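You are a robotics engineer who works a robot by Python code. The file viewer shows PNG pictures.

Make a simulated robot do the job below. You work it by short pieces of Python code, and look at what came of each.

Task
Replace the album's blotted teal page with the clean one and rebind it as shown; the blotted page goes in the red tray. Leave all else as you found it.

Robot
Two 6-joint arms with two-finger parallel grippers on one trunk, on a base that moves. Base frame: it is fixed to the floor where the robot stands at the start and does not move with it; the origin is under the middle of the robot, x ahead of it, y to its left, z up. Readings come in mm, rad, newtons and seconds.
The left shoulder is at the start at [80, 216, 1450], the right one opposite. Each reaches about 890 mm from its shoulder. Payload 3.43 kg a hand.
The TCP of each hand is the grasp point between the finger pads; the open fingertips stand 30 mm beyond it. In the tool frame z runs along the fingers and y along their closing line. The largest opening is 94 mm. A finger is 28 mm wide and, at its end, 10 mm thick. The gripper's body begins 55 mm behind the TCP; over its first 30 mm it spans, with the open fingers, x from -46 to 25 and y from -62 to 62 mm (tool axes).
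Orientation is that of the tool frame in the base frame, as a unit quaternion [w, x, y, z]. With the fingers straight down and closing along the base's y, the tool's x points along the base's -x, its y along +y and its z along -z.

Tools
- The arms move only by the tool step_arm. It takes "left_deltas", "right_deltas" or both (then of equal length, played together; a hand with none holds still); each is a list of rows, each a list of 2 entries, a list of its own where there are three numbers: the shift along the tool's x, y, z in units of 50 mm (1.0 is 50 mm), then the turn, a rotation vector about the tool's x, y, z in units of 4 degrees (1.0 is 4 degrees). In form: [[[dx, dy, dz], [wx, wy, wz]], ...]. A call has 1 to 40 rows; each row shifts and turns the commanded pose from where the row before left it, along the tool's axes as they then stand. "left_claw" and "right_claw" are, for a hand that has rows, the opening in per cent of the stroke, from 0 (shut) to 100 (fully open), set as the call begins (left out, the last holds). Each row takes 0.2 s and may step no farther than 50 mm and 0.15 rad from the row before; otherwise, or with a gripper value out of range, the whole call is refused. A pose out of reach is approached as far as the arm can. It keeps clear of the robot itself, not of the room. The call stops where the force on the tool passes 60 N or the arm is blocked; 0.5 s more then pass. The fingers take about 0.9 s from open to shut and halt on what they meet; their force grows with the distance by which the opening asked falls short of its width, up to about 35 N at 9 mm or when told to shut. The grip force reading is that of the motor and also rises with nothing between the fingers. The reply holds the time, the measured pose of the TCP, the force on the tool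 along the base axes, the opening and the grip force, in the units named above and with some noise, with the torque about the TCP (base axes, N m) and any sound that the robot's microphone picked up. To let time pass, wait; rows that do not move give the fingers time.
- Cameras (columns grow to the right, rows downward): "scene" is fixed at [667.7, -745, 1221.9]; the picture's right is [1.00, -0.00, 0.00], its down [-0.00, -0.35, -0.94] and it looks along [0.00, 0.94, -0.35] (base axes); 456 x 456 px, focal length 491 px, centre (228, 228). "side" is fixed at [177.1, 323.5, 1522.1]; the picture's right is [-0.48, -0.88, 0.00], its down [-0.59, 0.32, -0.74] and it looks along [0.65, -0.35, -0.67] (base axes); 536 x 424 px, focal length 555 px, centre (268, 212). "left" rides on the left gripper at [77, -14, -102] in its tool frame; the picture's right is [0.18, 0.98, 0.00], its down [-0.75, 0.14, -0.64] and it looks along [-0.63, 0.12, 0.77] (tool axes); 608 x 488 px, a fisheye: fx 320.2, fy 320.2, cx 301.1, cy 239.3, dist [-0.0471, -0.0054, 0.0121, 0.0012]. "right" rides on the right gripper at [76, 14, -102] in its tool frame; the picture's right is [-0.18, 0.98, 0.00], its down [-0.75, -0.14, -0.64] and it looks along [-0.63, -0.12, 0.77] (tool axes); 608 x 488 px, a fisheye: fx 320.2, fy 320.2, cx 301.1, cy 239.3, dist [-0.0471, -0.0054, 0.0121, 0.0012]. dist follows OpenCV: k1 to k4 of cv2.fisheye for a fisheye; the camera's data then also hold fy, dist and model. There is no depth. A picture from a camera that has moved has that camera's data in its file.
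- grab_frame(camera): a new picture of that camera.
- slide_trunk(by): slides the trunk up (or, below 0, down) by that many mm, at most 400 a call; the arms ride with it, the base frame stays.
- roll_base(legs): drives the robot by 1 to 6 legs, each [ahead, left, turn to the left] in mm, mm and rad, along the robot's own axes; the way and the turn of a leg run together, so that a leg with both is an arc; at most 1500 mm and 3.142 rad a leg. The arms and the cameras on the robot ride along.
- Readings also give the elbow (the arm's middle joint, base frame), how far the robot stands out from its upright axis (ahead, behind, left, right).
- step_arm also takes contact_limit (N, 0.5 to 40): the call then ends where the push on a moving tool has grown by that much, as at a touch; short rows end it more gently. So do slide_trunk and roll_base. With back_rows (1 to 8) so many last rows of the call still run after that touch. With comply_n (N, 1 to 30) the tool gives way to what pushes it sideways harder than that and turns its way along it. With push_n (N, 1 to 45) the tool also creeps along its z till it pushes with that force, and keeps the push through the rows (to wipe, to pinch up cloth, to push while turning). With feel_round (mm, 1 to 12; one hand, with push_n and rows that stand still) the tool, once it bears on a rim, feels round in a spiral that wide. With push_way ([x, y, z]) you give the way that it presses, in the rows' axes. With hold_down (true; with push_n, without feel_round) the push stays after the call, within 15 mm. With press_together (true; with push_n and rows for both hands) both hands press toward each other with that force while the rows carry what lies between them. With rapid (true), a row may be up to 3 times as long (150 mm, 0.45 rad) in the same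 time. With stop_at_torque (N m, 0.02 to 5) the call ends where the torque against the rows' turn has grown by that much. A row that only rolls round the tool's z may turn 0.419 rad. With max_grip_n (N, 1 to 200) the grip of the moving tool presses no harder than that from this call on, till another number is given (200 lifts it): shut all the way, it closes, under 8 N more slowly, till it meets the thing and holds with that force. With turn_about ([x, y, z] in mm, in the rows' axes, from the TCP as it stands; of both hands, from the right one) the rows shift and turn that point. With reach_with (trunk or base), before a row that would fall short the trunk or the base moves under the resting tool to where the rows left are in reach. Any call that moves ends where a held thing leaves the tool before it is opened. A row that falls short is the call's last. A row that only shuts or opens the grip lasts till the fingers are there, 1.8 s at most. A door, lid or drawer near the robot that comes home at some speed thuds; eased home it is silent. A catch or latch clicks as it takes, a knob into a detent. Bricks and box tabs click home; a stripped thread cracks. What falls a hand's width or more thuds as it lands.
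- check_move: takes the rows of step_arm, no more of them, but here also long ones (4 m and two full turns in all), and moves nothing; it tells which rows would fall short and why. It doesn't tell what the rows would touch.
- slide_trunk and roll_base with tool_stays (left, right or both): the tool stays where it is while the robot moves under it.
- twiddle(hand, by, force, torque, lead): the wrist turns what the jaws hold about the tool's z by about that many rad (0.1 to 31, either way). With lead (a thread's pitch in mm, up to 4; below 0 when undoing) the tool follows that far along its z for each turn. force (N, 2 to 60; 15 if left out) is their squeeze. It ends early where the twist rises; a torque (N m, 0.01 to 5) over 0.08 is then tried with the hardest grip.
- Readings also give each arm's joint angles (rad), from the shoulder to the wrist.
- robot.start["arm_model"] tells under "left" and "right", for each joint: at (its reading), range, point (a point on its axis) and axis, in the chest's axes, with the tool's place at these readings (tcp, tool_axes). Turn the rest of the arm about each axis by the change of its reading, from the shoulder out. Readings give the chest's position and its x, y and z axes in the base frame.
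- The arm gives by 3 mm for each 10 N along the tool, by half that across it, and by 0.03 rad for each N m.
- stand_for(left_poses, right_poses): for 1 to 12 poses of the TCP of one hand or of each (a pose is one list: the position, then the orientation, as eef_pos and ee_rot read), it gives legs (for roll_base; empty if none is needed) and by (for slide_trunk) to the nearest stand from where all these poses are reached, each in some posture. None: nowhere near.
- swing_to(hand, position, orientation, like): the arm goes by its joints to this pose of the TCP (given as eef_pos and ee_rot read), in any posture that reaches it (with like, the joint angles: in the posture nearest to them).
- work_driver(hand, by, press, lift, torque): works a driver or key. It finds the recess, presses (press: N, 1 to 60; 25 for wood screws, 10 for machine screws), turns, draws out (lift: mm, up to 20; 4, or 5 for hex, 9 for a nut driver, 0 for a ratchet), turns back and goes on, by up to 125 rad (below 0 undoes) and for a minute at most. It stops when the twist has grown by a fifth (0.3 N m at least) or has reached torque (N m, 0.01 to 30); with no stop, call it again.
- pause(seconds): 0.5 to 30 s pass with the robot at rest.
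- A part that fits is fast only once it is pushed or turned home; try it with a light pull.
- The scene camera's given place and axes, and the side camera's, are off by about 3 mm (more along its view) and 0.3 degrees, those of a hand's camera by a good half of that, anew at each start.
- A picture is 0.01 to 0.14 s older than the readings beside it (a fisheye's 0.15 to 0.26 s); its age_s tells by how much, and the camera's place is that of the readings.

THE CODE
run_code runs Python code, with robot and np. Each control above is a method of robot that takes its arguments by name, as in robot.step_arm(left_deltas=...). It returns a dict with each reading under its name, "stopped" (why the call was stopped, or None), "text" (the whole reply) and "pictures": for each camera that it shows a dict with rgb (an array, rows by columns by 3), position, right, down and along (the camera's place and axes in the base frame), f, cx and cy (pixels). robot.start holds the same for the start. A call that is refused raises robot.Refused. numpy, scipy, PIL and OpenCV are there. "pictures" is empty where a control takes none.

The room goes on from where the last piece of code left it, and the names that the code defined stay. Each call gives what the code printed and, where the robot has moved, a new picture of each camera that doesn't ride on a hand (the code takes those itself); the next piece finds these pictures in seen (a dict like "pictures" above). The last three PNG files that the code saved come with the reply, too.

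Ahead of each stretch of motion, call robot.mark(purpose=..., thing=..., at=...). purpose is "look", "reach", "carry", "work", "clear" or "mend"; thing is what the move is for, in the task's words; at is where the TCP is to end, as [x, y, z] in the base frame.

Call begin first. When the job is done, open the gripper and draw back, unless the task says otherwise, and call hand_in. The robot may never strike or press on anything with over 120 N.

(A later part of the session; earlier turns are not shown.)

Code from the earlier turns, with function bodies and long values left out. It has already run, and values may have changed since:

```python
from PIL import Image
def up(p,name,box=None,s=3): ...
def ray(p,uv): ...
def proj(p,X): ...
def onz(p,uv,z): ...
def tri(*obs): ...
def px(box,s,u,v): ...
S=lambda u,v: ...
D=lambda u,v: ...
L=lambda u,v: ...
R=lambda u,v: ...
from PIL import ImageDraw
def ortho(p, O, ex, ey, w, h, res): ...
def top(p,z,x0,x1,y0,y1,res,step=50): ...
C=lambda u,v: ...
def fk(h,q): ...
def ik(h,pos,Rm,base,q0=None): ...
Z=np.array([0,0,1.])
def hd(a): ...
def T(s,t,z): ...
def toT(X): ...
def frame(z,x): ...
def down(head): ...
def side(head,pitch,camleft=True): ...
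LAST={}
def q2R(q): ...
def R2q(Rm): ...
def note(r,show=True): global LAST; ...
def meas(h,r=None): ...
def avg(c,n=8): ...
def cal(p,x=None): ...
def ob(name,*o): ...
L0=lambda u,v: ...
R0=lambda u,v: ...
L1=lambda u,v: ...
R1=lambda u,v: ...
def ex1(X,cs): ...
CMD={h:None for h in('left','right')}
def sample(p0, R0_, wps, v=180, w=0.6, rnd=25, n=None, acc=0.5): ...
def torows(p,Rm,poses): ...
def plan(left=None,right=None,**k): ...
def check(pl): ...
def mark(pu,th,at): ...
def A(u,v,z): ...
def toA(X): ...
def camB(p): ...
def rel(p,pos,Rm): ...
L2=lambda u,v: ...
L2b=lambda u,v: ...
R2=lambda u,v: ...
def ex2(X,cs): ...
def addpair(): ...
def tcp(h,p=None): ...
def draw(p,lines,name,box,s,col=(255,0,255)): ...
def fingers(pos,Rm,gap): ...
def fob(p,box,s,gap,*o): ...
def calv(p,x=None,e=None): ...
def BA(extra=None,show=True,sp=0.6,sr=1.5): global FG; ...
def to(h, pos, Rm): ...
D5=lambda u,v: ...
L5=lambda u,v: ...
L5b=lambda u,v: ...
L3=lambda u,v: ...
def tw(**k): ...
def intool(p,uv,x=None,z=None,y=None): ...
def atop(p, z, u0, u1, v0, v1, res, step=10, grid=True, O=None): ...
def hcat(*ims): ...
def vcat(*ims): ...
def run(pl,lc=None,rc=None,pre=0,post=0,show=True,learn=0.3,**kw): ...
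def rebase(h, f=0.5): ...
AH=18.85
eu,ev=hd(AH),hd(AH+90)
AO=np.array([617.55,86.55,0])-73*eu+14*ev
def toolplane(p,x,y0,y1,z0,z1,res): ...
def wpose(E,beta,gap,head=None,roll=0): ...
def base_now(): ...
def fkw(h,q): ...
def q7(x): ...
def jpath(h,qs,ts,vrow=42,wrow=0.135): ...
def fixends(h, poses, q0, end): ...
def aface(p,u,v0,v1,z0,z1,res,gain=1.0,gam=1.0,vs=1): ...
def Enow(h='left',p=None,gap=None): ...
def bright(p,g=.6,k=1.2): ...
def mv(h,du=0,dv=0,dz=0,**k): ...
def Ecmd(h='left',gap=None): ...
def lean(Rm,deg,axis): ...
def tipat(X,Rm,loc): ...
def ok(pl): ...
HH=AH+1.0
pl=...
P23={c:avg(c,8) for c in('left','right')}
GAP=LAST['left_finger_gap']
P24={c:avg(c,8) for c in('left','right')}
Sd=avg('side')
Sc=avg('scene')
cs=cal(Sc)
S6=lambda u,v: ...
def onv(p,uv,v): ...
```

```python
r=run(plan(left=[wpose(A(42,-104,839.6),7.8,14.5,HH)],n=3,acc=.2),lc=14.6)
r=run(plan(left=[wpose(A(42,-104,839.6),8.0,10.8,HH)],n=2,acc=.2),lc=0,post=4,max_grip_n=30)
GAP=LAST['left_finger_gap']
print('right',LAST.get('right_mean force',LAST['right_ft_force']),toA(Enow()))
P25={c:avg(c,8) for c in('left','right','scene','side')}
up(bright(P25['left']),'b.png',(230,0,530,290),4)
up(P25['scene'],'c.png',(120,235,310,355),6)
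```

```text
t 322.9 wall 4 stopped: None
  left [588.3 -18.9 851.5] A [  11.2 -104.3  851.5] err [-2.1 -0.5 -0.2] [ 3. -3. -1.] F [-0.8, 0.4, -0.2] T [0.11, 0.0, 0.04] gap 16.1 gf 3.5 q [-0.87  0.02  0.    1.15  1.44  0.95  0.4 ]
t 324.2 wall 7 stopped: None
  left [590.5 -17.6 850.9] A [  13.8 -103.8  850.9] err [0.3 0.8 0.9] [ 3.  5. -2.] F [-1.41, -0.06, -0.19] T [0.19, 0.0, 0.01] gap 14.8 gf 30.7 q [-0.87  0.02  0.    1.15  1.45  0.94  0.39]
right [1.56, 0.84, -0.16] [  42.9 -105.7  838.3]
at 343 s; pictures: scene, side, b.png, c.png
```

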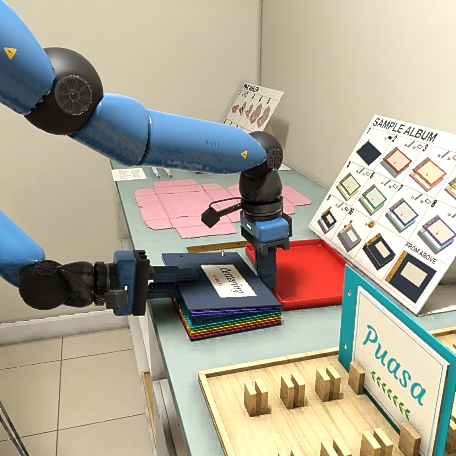

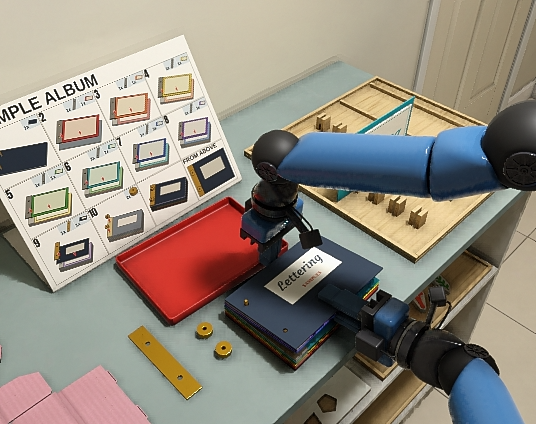

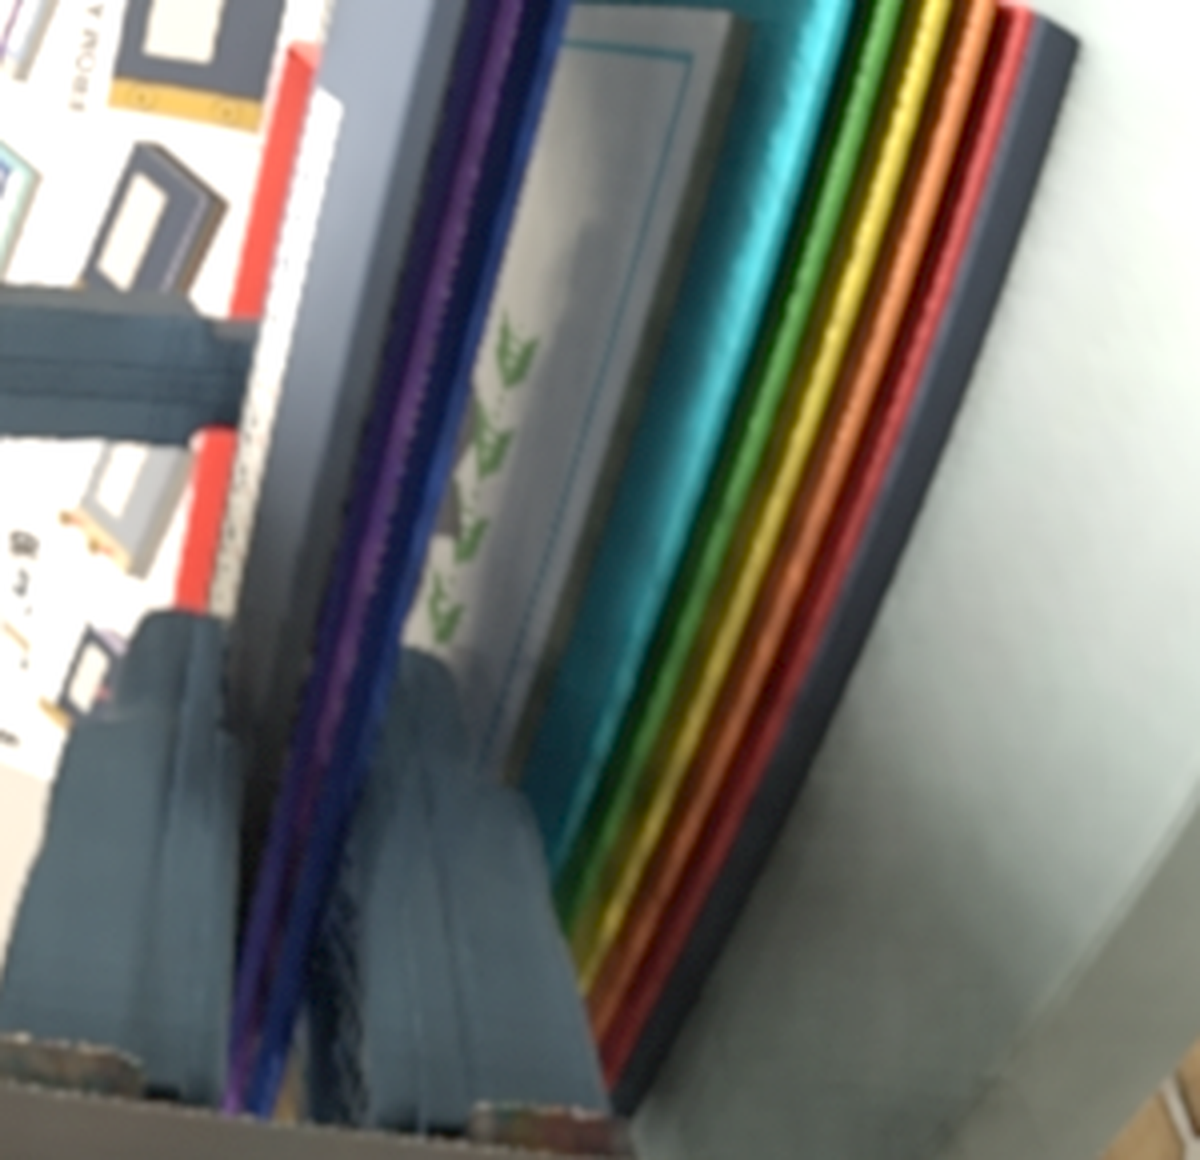

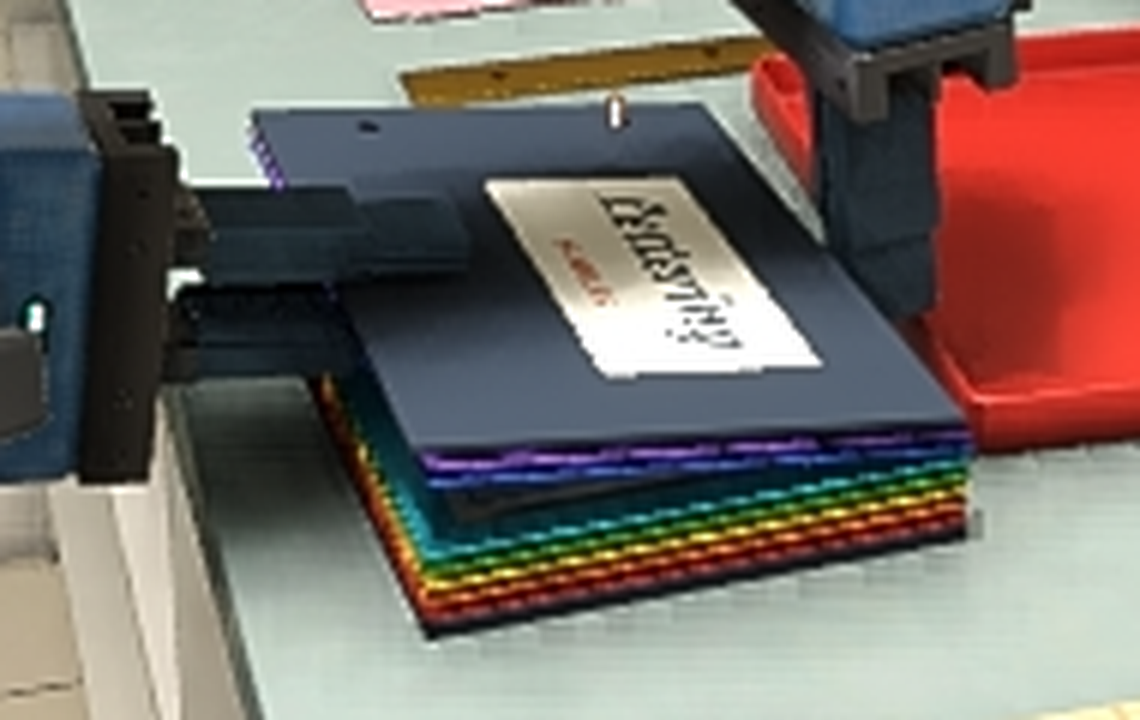

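```python
def toolface(p,z,x0,x1,y0,y1,res,xs=1,g=.6,k=1.5):
    pos,Rm=tcp(p['cam'],p); a=ortho(cal(p),pos+Rm@np.array([x0,y0,z]),Rm[:,0]*xs,Rm[:,1],(x1-x0)/xs,y1-y0,res)
    im=Image.fromarray((np.clip((a/255.)**g*k,0,1)*255).astype(np.uint8)); d=ImageDraw.Draw(im)
    for y in range(y0,y1+1):
        Y=(y-y0)/res; d.line([(0,Y),(12 if y%5==0 else 5,Y)],fill=(255,0,255))
        if y%5==0: d.text((14,Y-5),str(y),fill=(255,0,255))
    for x in range(x0,x1+1,10): d.text(((x-x0)/res/xs,2),str(x),fill=(255,0,255))
    return im
toolface(P25['left'],-7,-30,110,-15,15,.05,xs=2.2).save('a.png')
pos,Rm=tcp('left',P25['left'])
im=toolplane(P25['left'],13.7,-30,30,-40,40,.09); im.save('b.png')
r=note(robot.pause(seconds=0.5))
```

```text
t 345.1 stopped: None
  left [590.5, -17.6, 850.9] [-0.536, 0.617, -0.436, 0.375] F [-1.3, -0.5, -0.4] T [0.16, -0.04, -0.01] gap 14.8 gf 29.9 q [-0.874, 0.016, 0.0, 1.15, 1.45, 0.944, 0.394]
  right [738.2, 22.0, 850.5] [0.045, -0.171, 0.984, 0.005] F [1.3, 0.3, 0.6] T [0.02, -0.02, 0.01] gap 0.0 gf 27.8 q [-0.353, 0.771, 0.0, 0.557, -0.031, -1.243, 0.284]
at 345 s; pictures: scene, side, a.png, b.png
```

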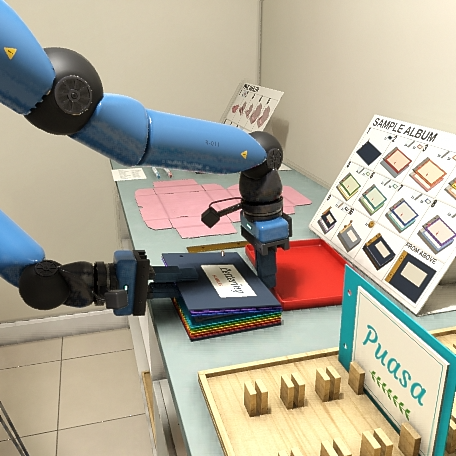

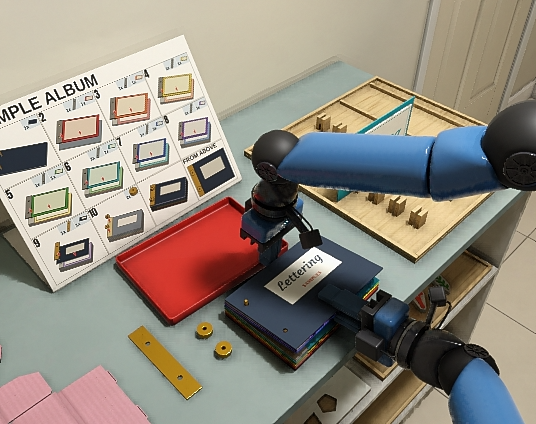

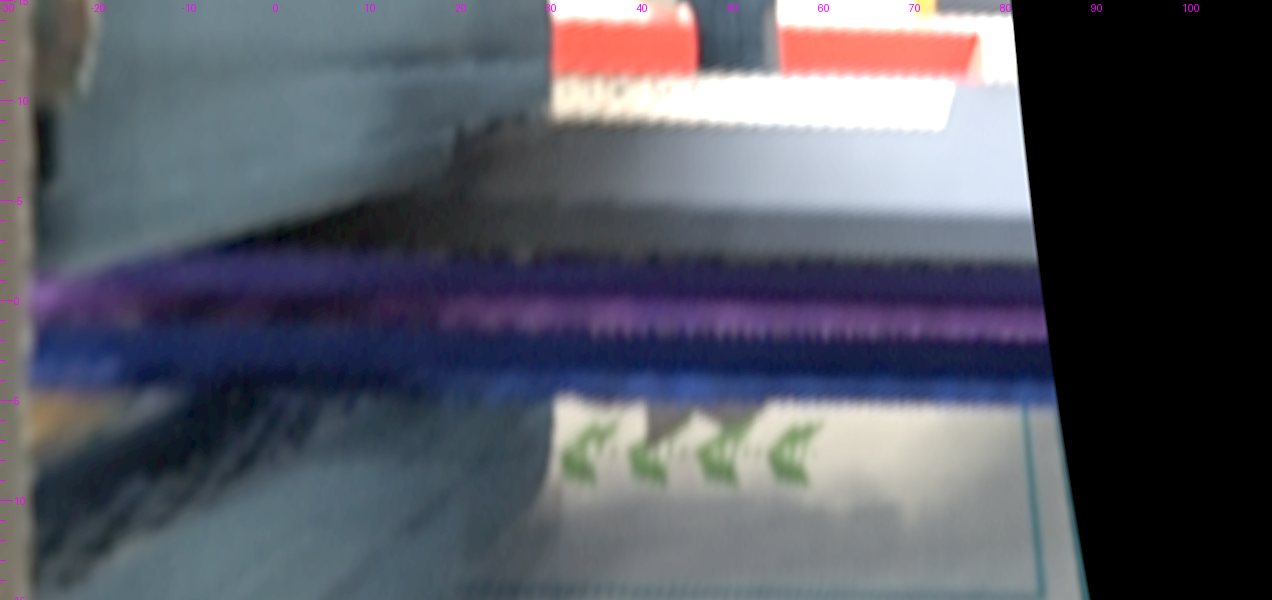

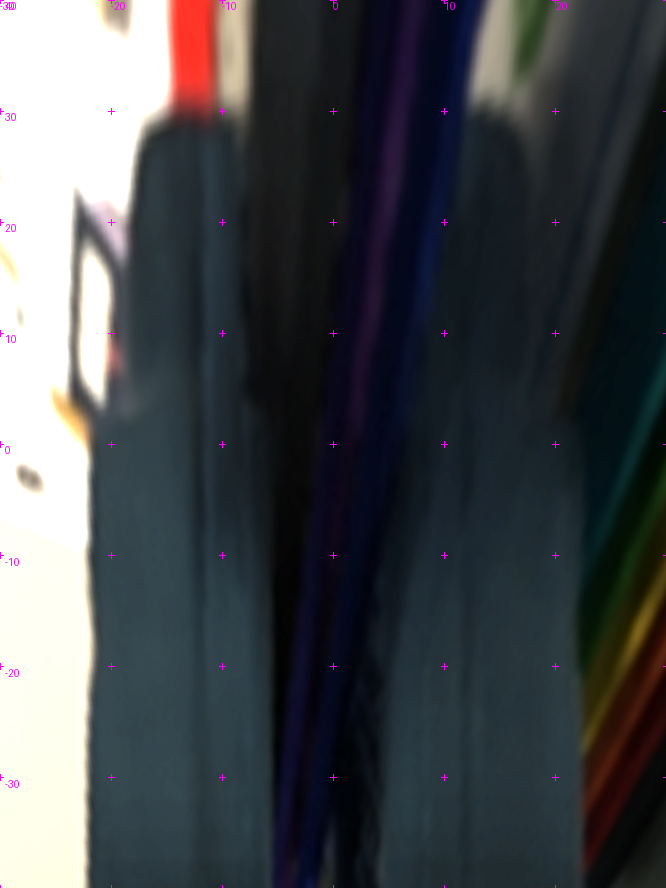

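```python
GO=0.5
mark('mend',"album's upper pages (grip with the tip pads)",wpose(A(30,-104,837.8),5.5,11,HH)[0])
r=run(plan(left=[wpose(A(42,-104,839.3),7,19,HH)],n=2,acc=.2),lc=19,show=False)
r=run(plan(left=[wpose(A(30,-104,839),6,19,HH),wpose(A(23,-104,838.2),5.5,19,HH)],v=25,acc=.3,rnd=3),post=2)
GAP=LAST['left_finger_gap']
print('right',LAST.get('right_mean force',LAST['right_ft_force']),toA(Enow()))
P26={c:avg(c,4) for c in('left','right','scene','side')}
up(bright(P26['left']),'b.png',(230,0,530,290),4)
up(P26['scene'],'c.png',(120,235,310,355),6); up(P26['side'],'a.png',(215,220,400,375),7)
```

```text
t 347.0 wall 8 stopped: None
t 348.7 wall 10 stopped: None
  left [573.8 -24.1 850.4] A [  -4.2 -104.6  850.4] err [ 1.7  0.5 -0.4] [ 1.  6. -2.] F [1.45, -0.07, 0.27] T [0.03, -0.04, -0.02] gap 18.5 gf 0.0 q [-0.92  0.    0.    1.14  1.41  1.01  0.45]
right [-0.09, -0.02, -0.01] [  24.7 -105.3  837.6]
at 349 s; pictures: scene, side, b.png, c.png, a.png
```

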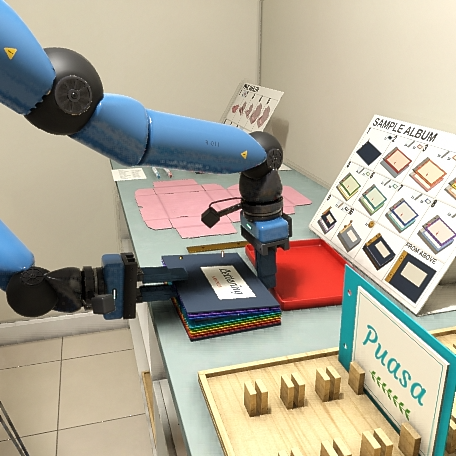

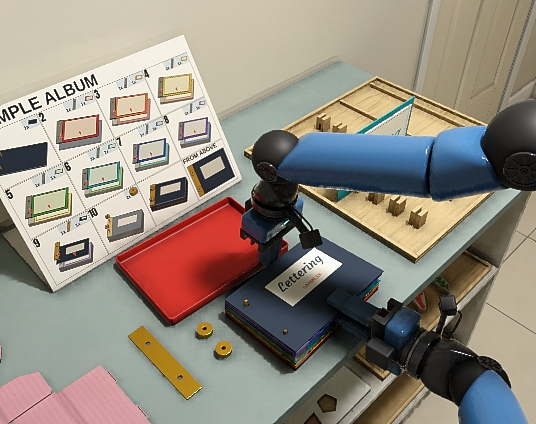

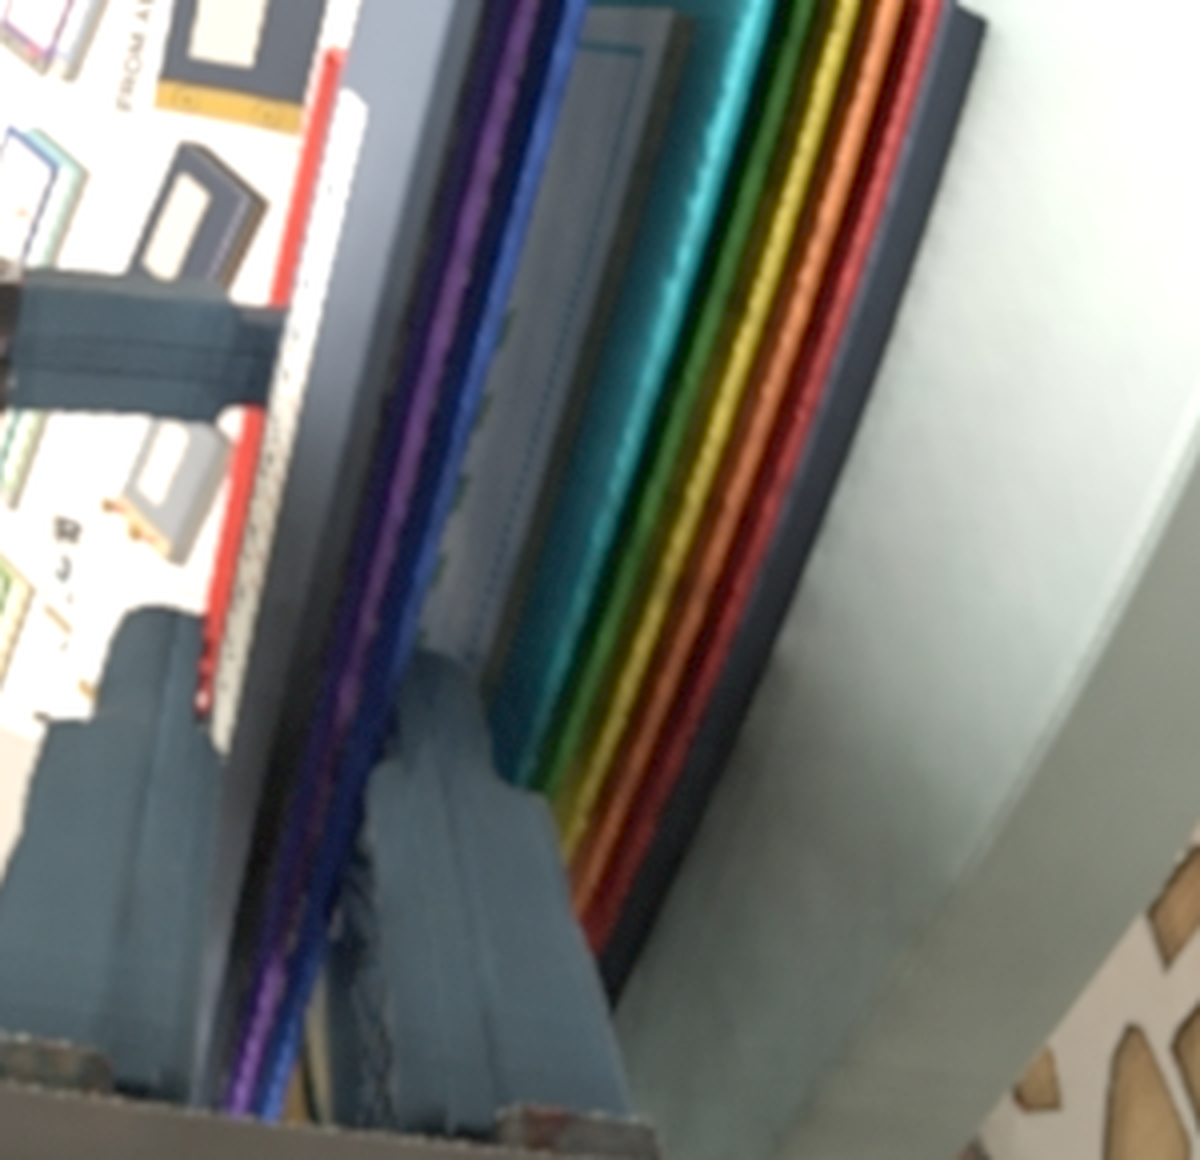

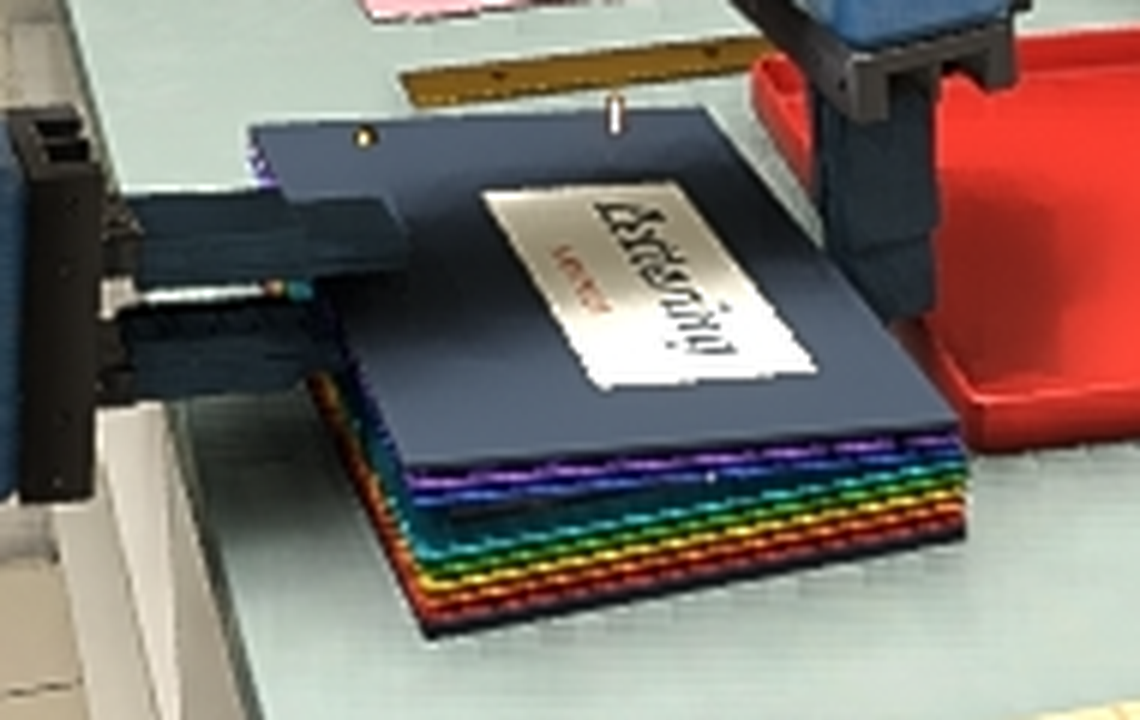

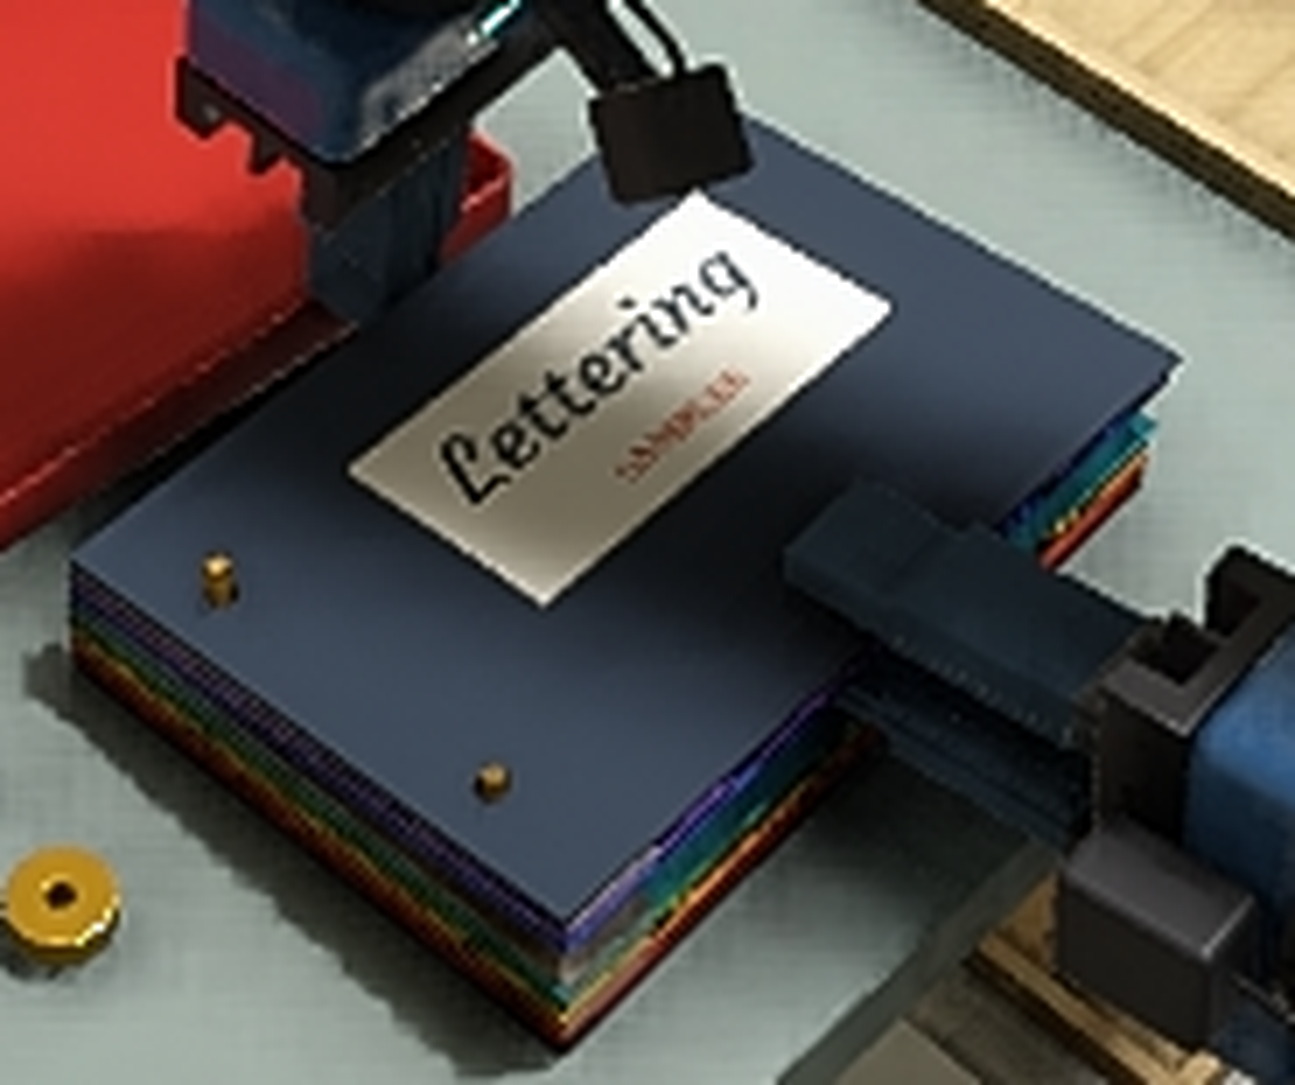

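```python
HH=AH+0.3
r=run(plan(left=[wpose(A(23,-104,838.8),5.7,11.3,HH)],n=2,acc=.2),lc=11.4,post=1)
mark('reach',"album's cover and the pages above the teal one",wpose(A(33,-104,838.5),5.9,11,HH)[0])
r=run(plan(left=[wpose(A(33.5,-104,838.6),5.9,11.3,HH)],v=14,acc=.3),post=3)
GAP=LAST['left_finger_gap']
print('right',LAST.get('right_mean force',LAST['right_ft_force']),toA(Enow()))
P27={c:avg(c,4) for c in('left','right','scene','side')}
up(bright(P27['left']),'b.png',(230,0,530,290),4)
up(P27['scene'],'c.png',(120,235,310,355),6); up(P27['side'],'a.png',(215,220,400,375),7)
```

```text
t 349.4 wall 5 stopped: None
  left [571.6 -24.6 847.9] A [  -6.4 -104.3  847.9] err [-0.1 -0.2  0.2] [ 6. -0.  3.] F [0.1, 0.6, -0.6] T [0.04, -0.01, 0.02] gap 11.7 gf 0.6 q [-0.92  0.    0.    1.12  1.4   1.01  0.46]
t 351.3 wall 13 stopped: None
  left [578.9 -20.7 847. ] A [   1.8 -103.   847. ] err [-2.7  0.3 -0.6] [-0. -4. -2.] F [-5.98, -3.0, 0.37] T [0.08, -0.05, -0.04] gap 11.8 gf 0.8 q [-0.9   0.01  0.    1.11  1.38  0.98  0.48]
right [3.87, 2.35, -0.91] [  31.  -104.3  838. ]
at 352 s; pictures: scene, side, b.png, c.png, a.png
```

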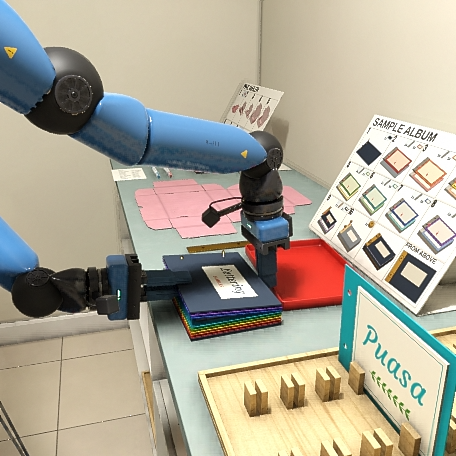

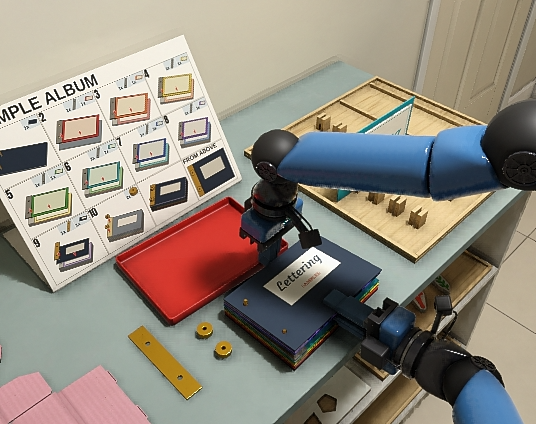

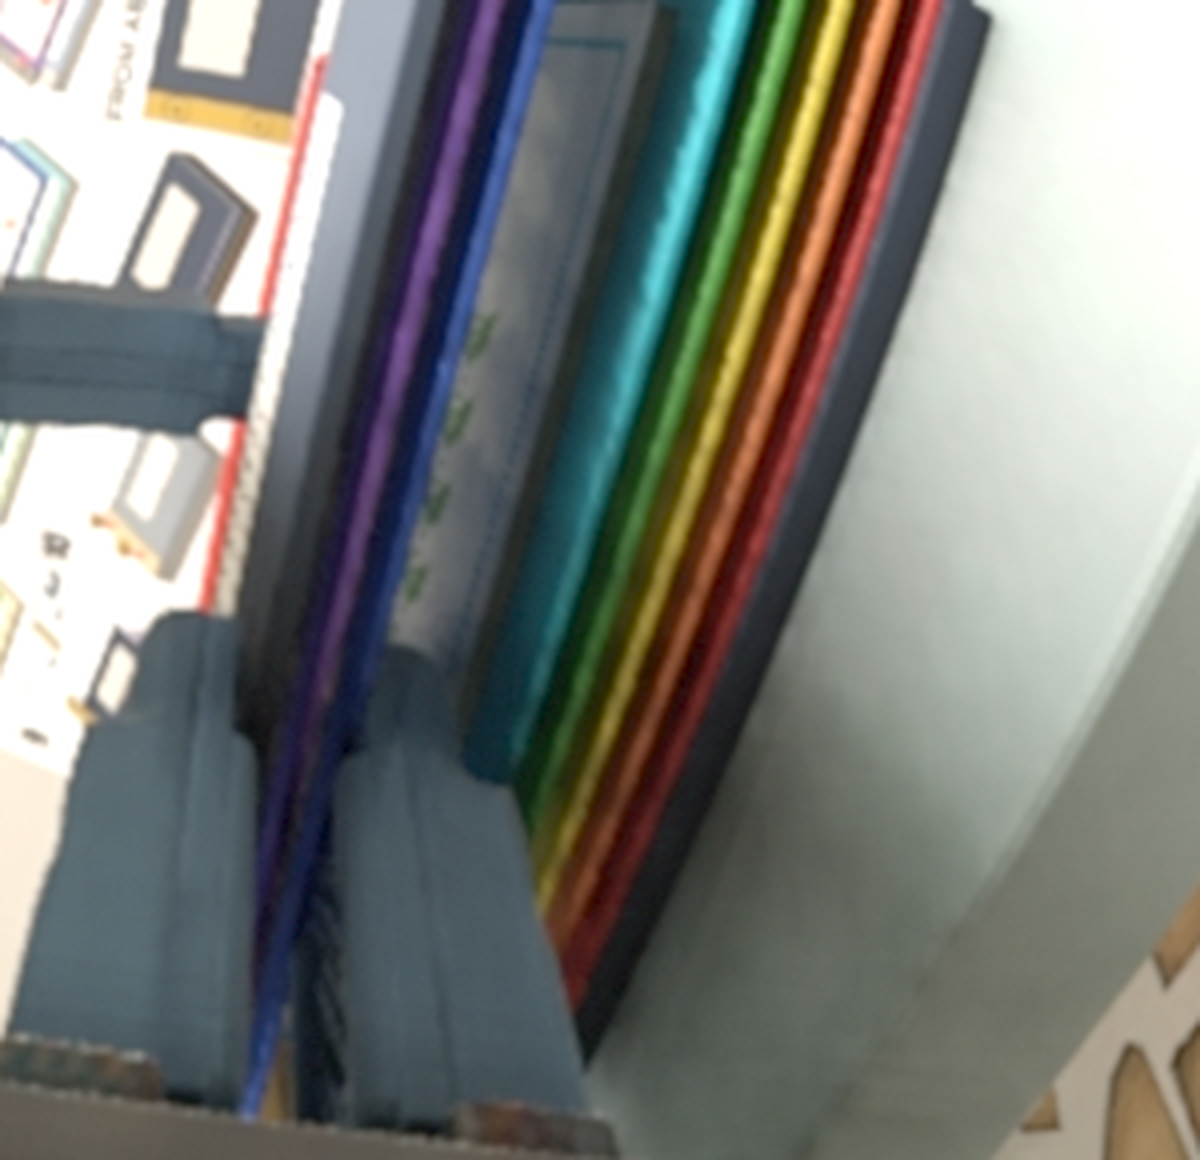

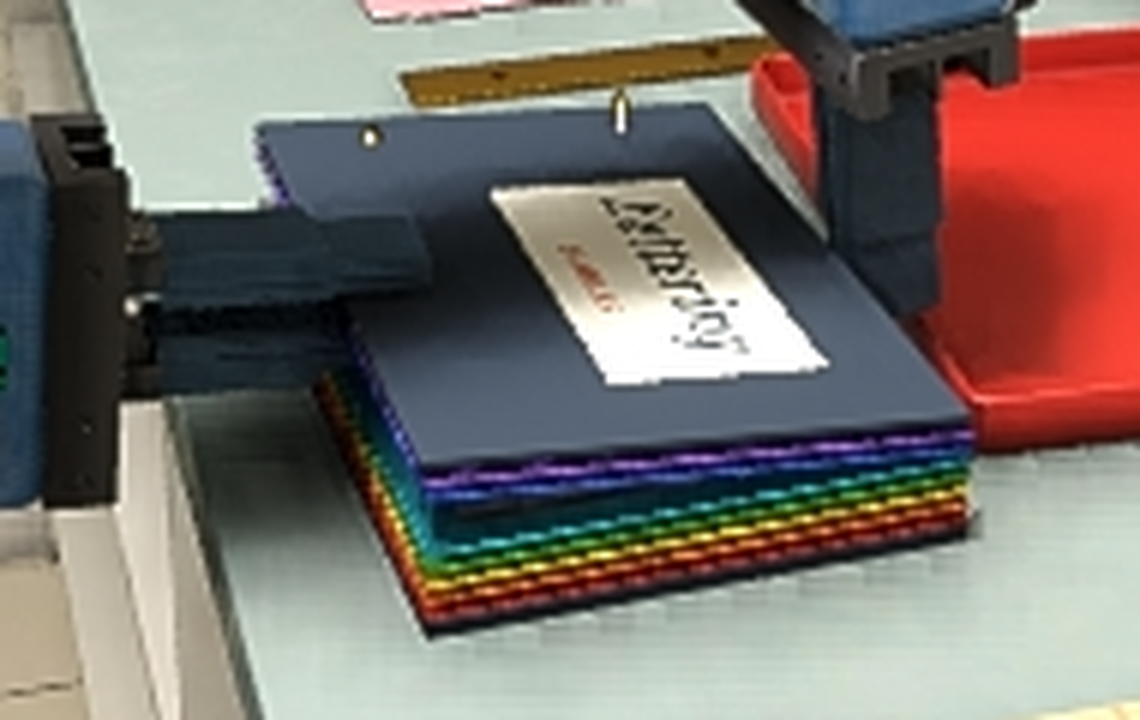

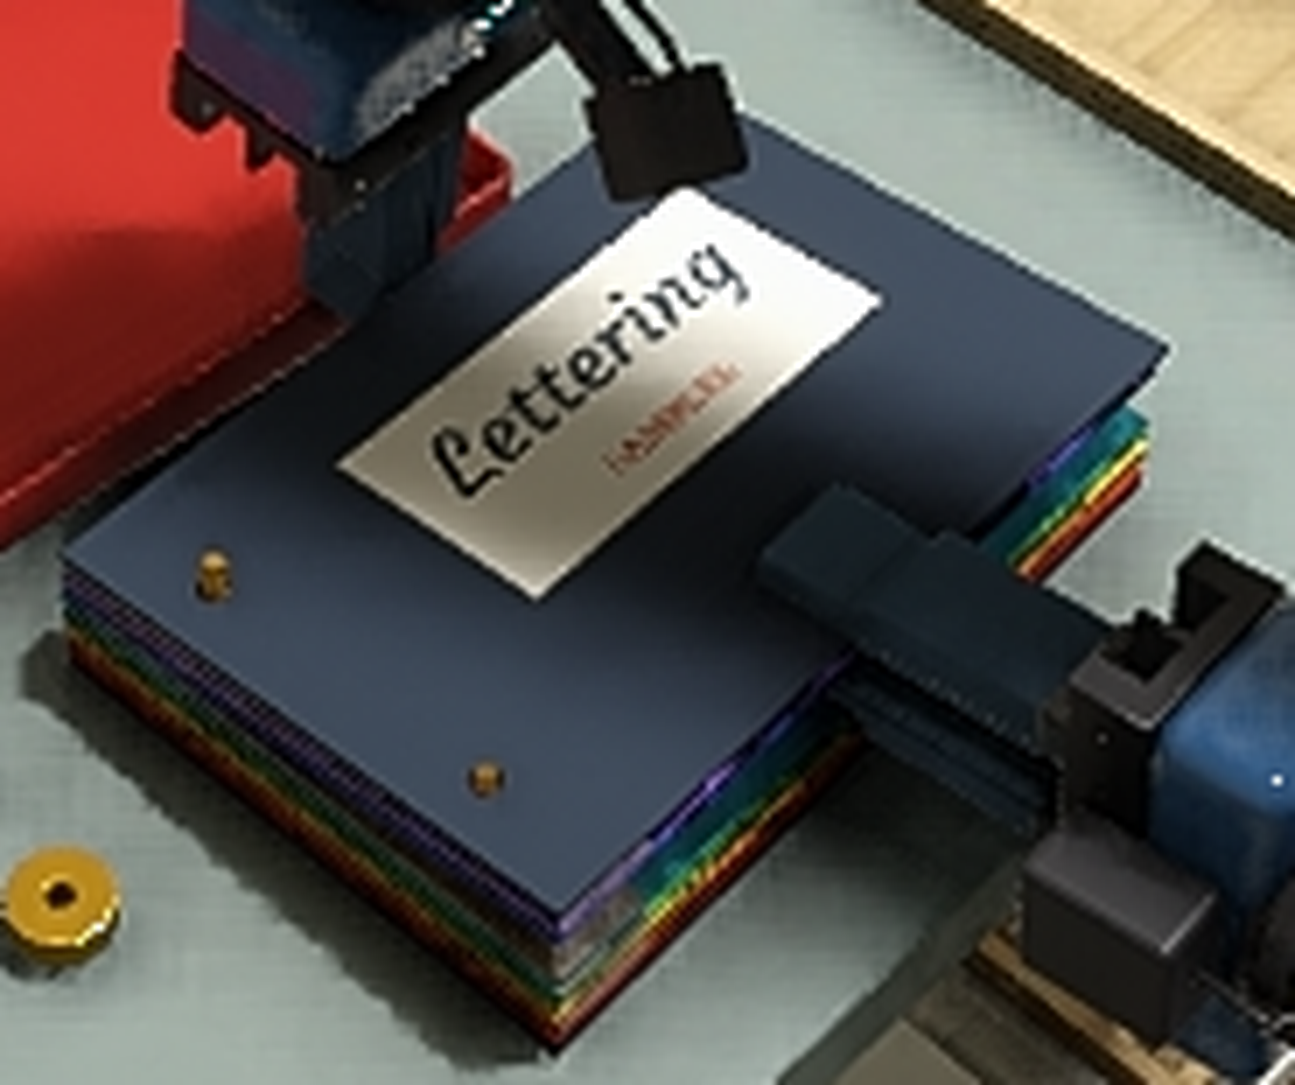

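```python
r=run(plan(left=[wpose(A(29.6,-104,838.9),5.9,10.2,HH)],n=2,acc=.2),show=False)
r=run({'left':[CMD['left']]*2},lc=0,post=3,max_grip_n=32)
GAP=LAST['left_finger_gap']
print('right',LAST.get('right_mean force',LAST['right_ft_force']),toA(Enow()))
P28={c:avg(c,3) for c in('left','right','scene','side')}
up(bright(P28['left']),'b.png',(230,0,530,290),4)
up(P28['scene'],'c.png',(120,235,310,355),6)
```

```text
t 352.3 wall 4 stopped: None
t 358.3 wall 26 stopped: None
  left [576.4 -21.5 848.4] A [  -0.9 -103.   848.4] err [-1.5  0.8  1.1] [ 4. -7. -2.] F [0.72, 0.33, -0.51] T [0.15, -0.07, -0.07] gap 10.3 gf 34.9 q [-0.91  0.    0.    1.13  1.39  0.99  0.47]
right [-0.04, 0.04, 0.08] [  28.9 -104.4  841. ]
at 365 s; pictures: scene, side, b.png, c.png
```

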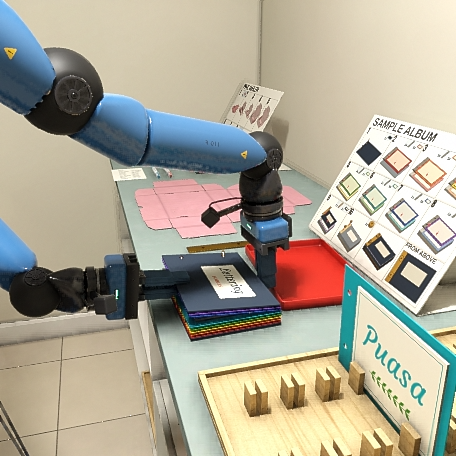

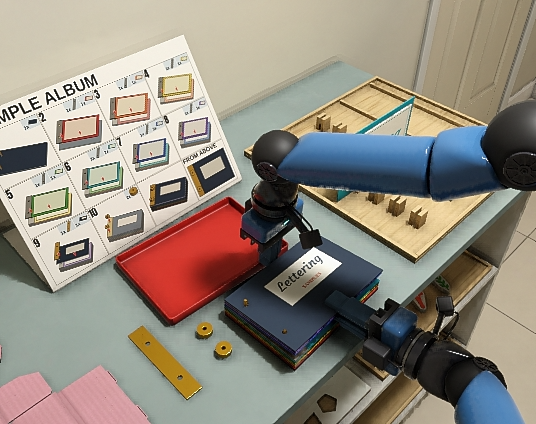

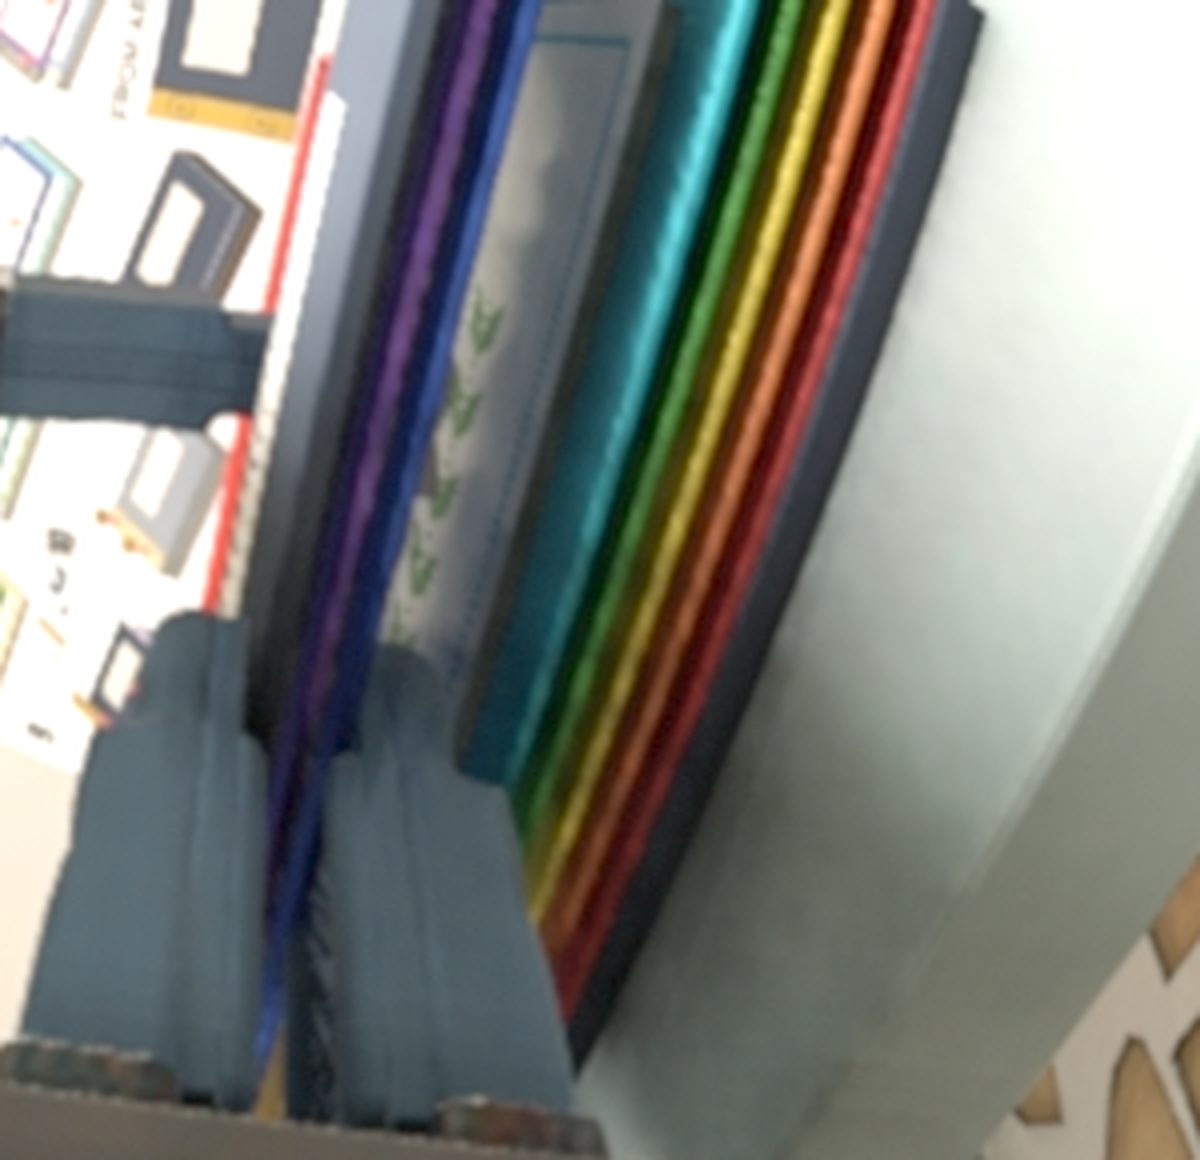

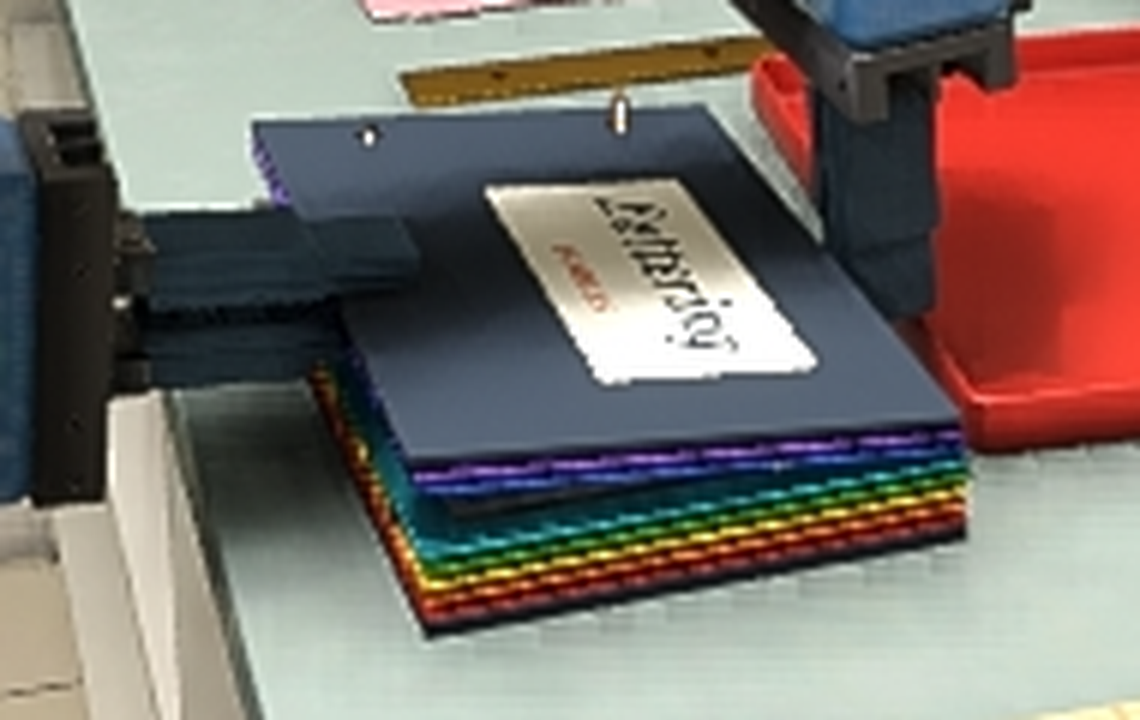

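```python
BLK_CMD=(CMD['left'][0].copy(),CMD['left'][1].copy())
mark('carry',"album's cover and the pages above the teal one",CMD['left'][0]+Z*32)
pl=ok(plan(left=[mv('left',0.3,0,32)],right=[mv('right',5,0,6),mv('right',6,0,62)],v=22,acc=.4,rnd=3,n=10))
r=run(pl,post=3)
P29={c:avg(c,3) for c in('left','right','scene','side')}
up(bright(P29['left']),'b.png',(230,0,530,290),4)
up(P29['scene'],'c.png',(120,215,310,355),6); up(P29['side'],'a.png',(215,210,400,375),7)
```

```text
t 368.6 wall 8 stopped: None
  left [577.5 -22.  878.4] A [   0.  -103.8  878.4] err [-0.7  0.2 -0.9] [-3.  2.  2.] F [0.13, -0.16, -2.21] T [-0.08, 0.18, 0.01] gap 10.0 gf 35.6 q [-0.9  -0.04  0.    1.29  1.48  0.97  0.32]
  right [743.1  24.5 910.8] A [ 171.8 -113.3  910.8] err [-0.4  0.4 -3.3] [-1. -4. -2.] F [0.25, 0.29, 0.18] T [-0.02, 0.01, -0.02] gap 0.0 gf 27.2 q [-0.35  0.72  0.    0.86 -0.03 -1.49  0.28]
at 375 s; pictures: scene, side, b.png, c.png, a.png
```

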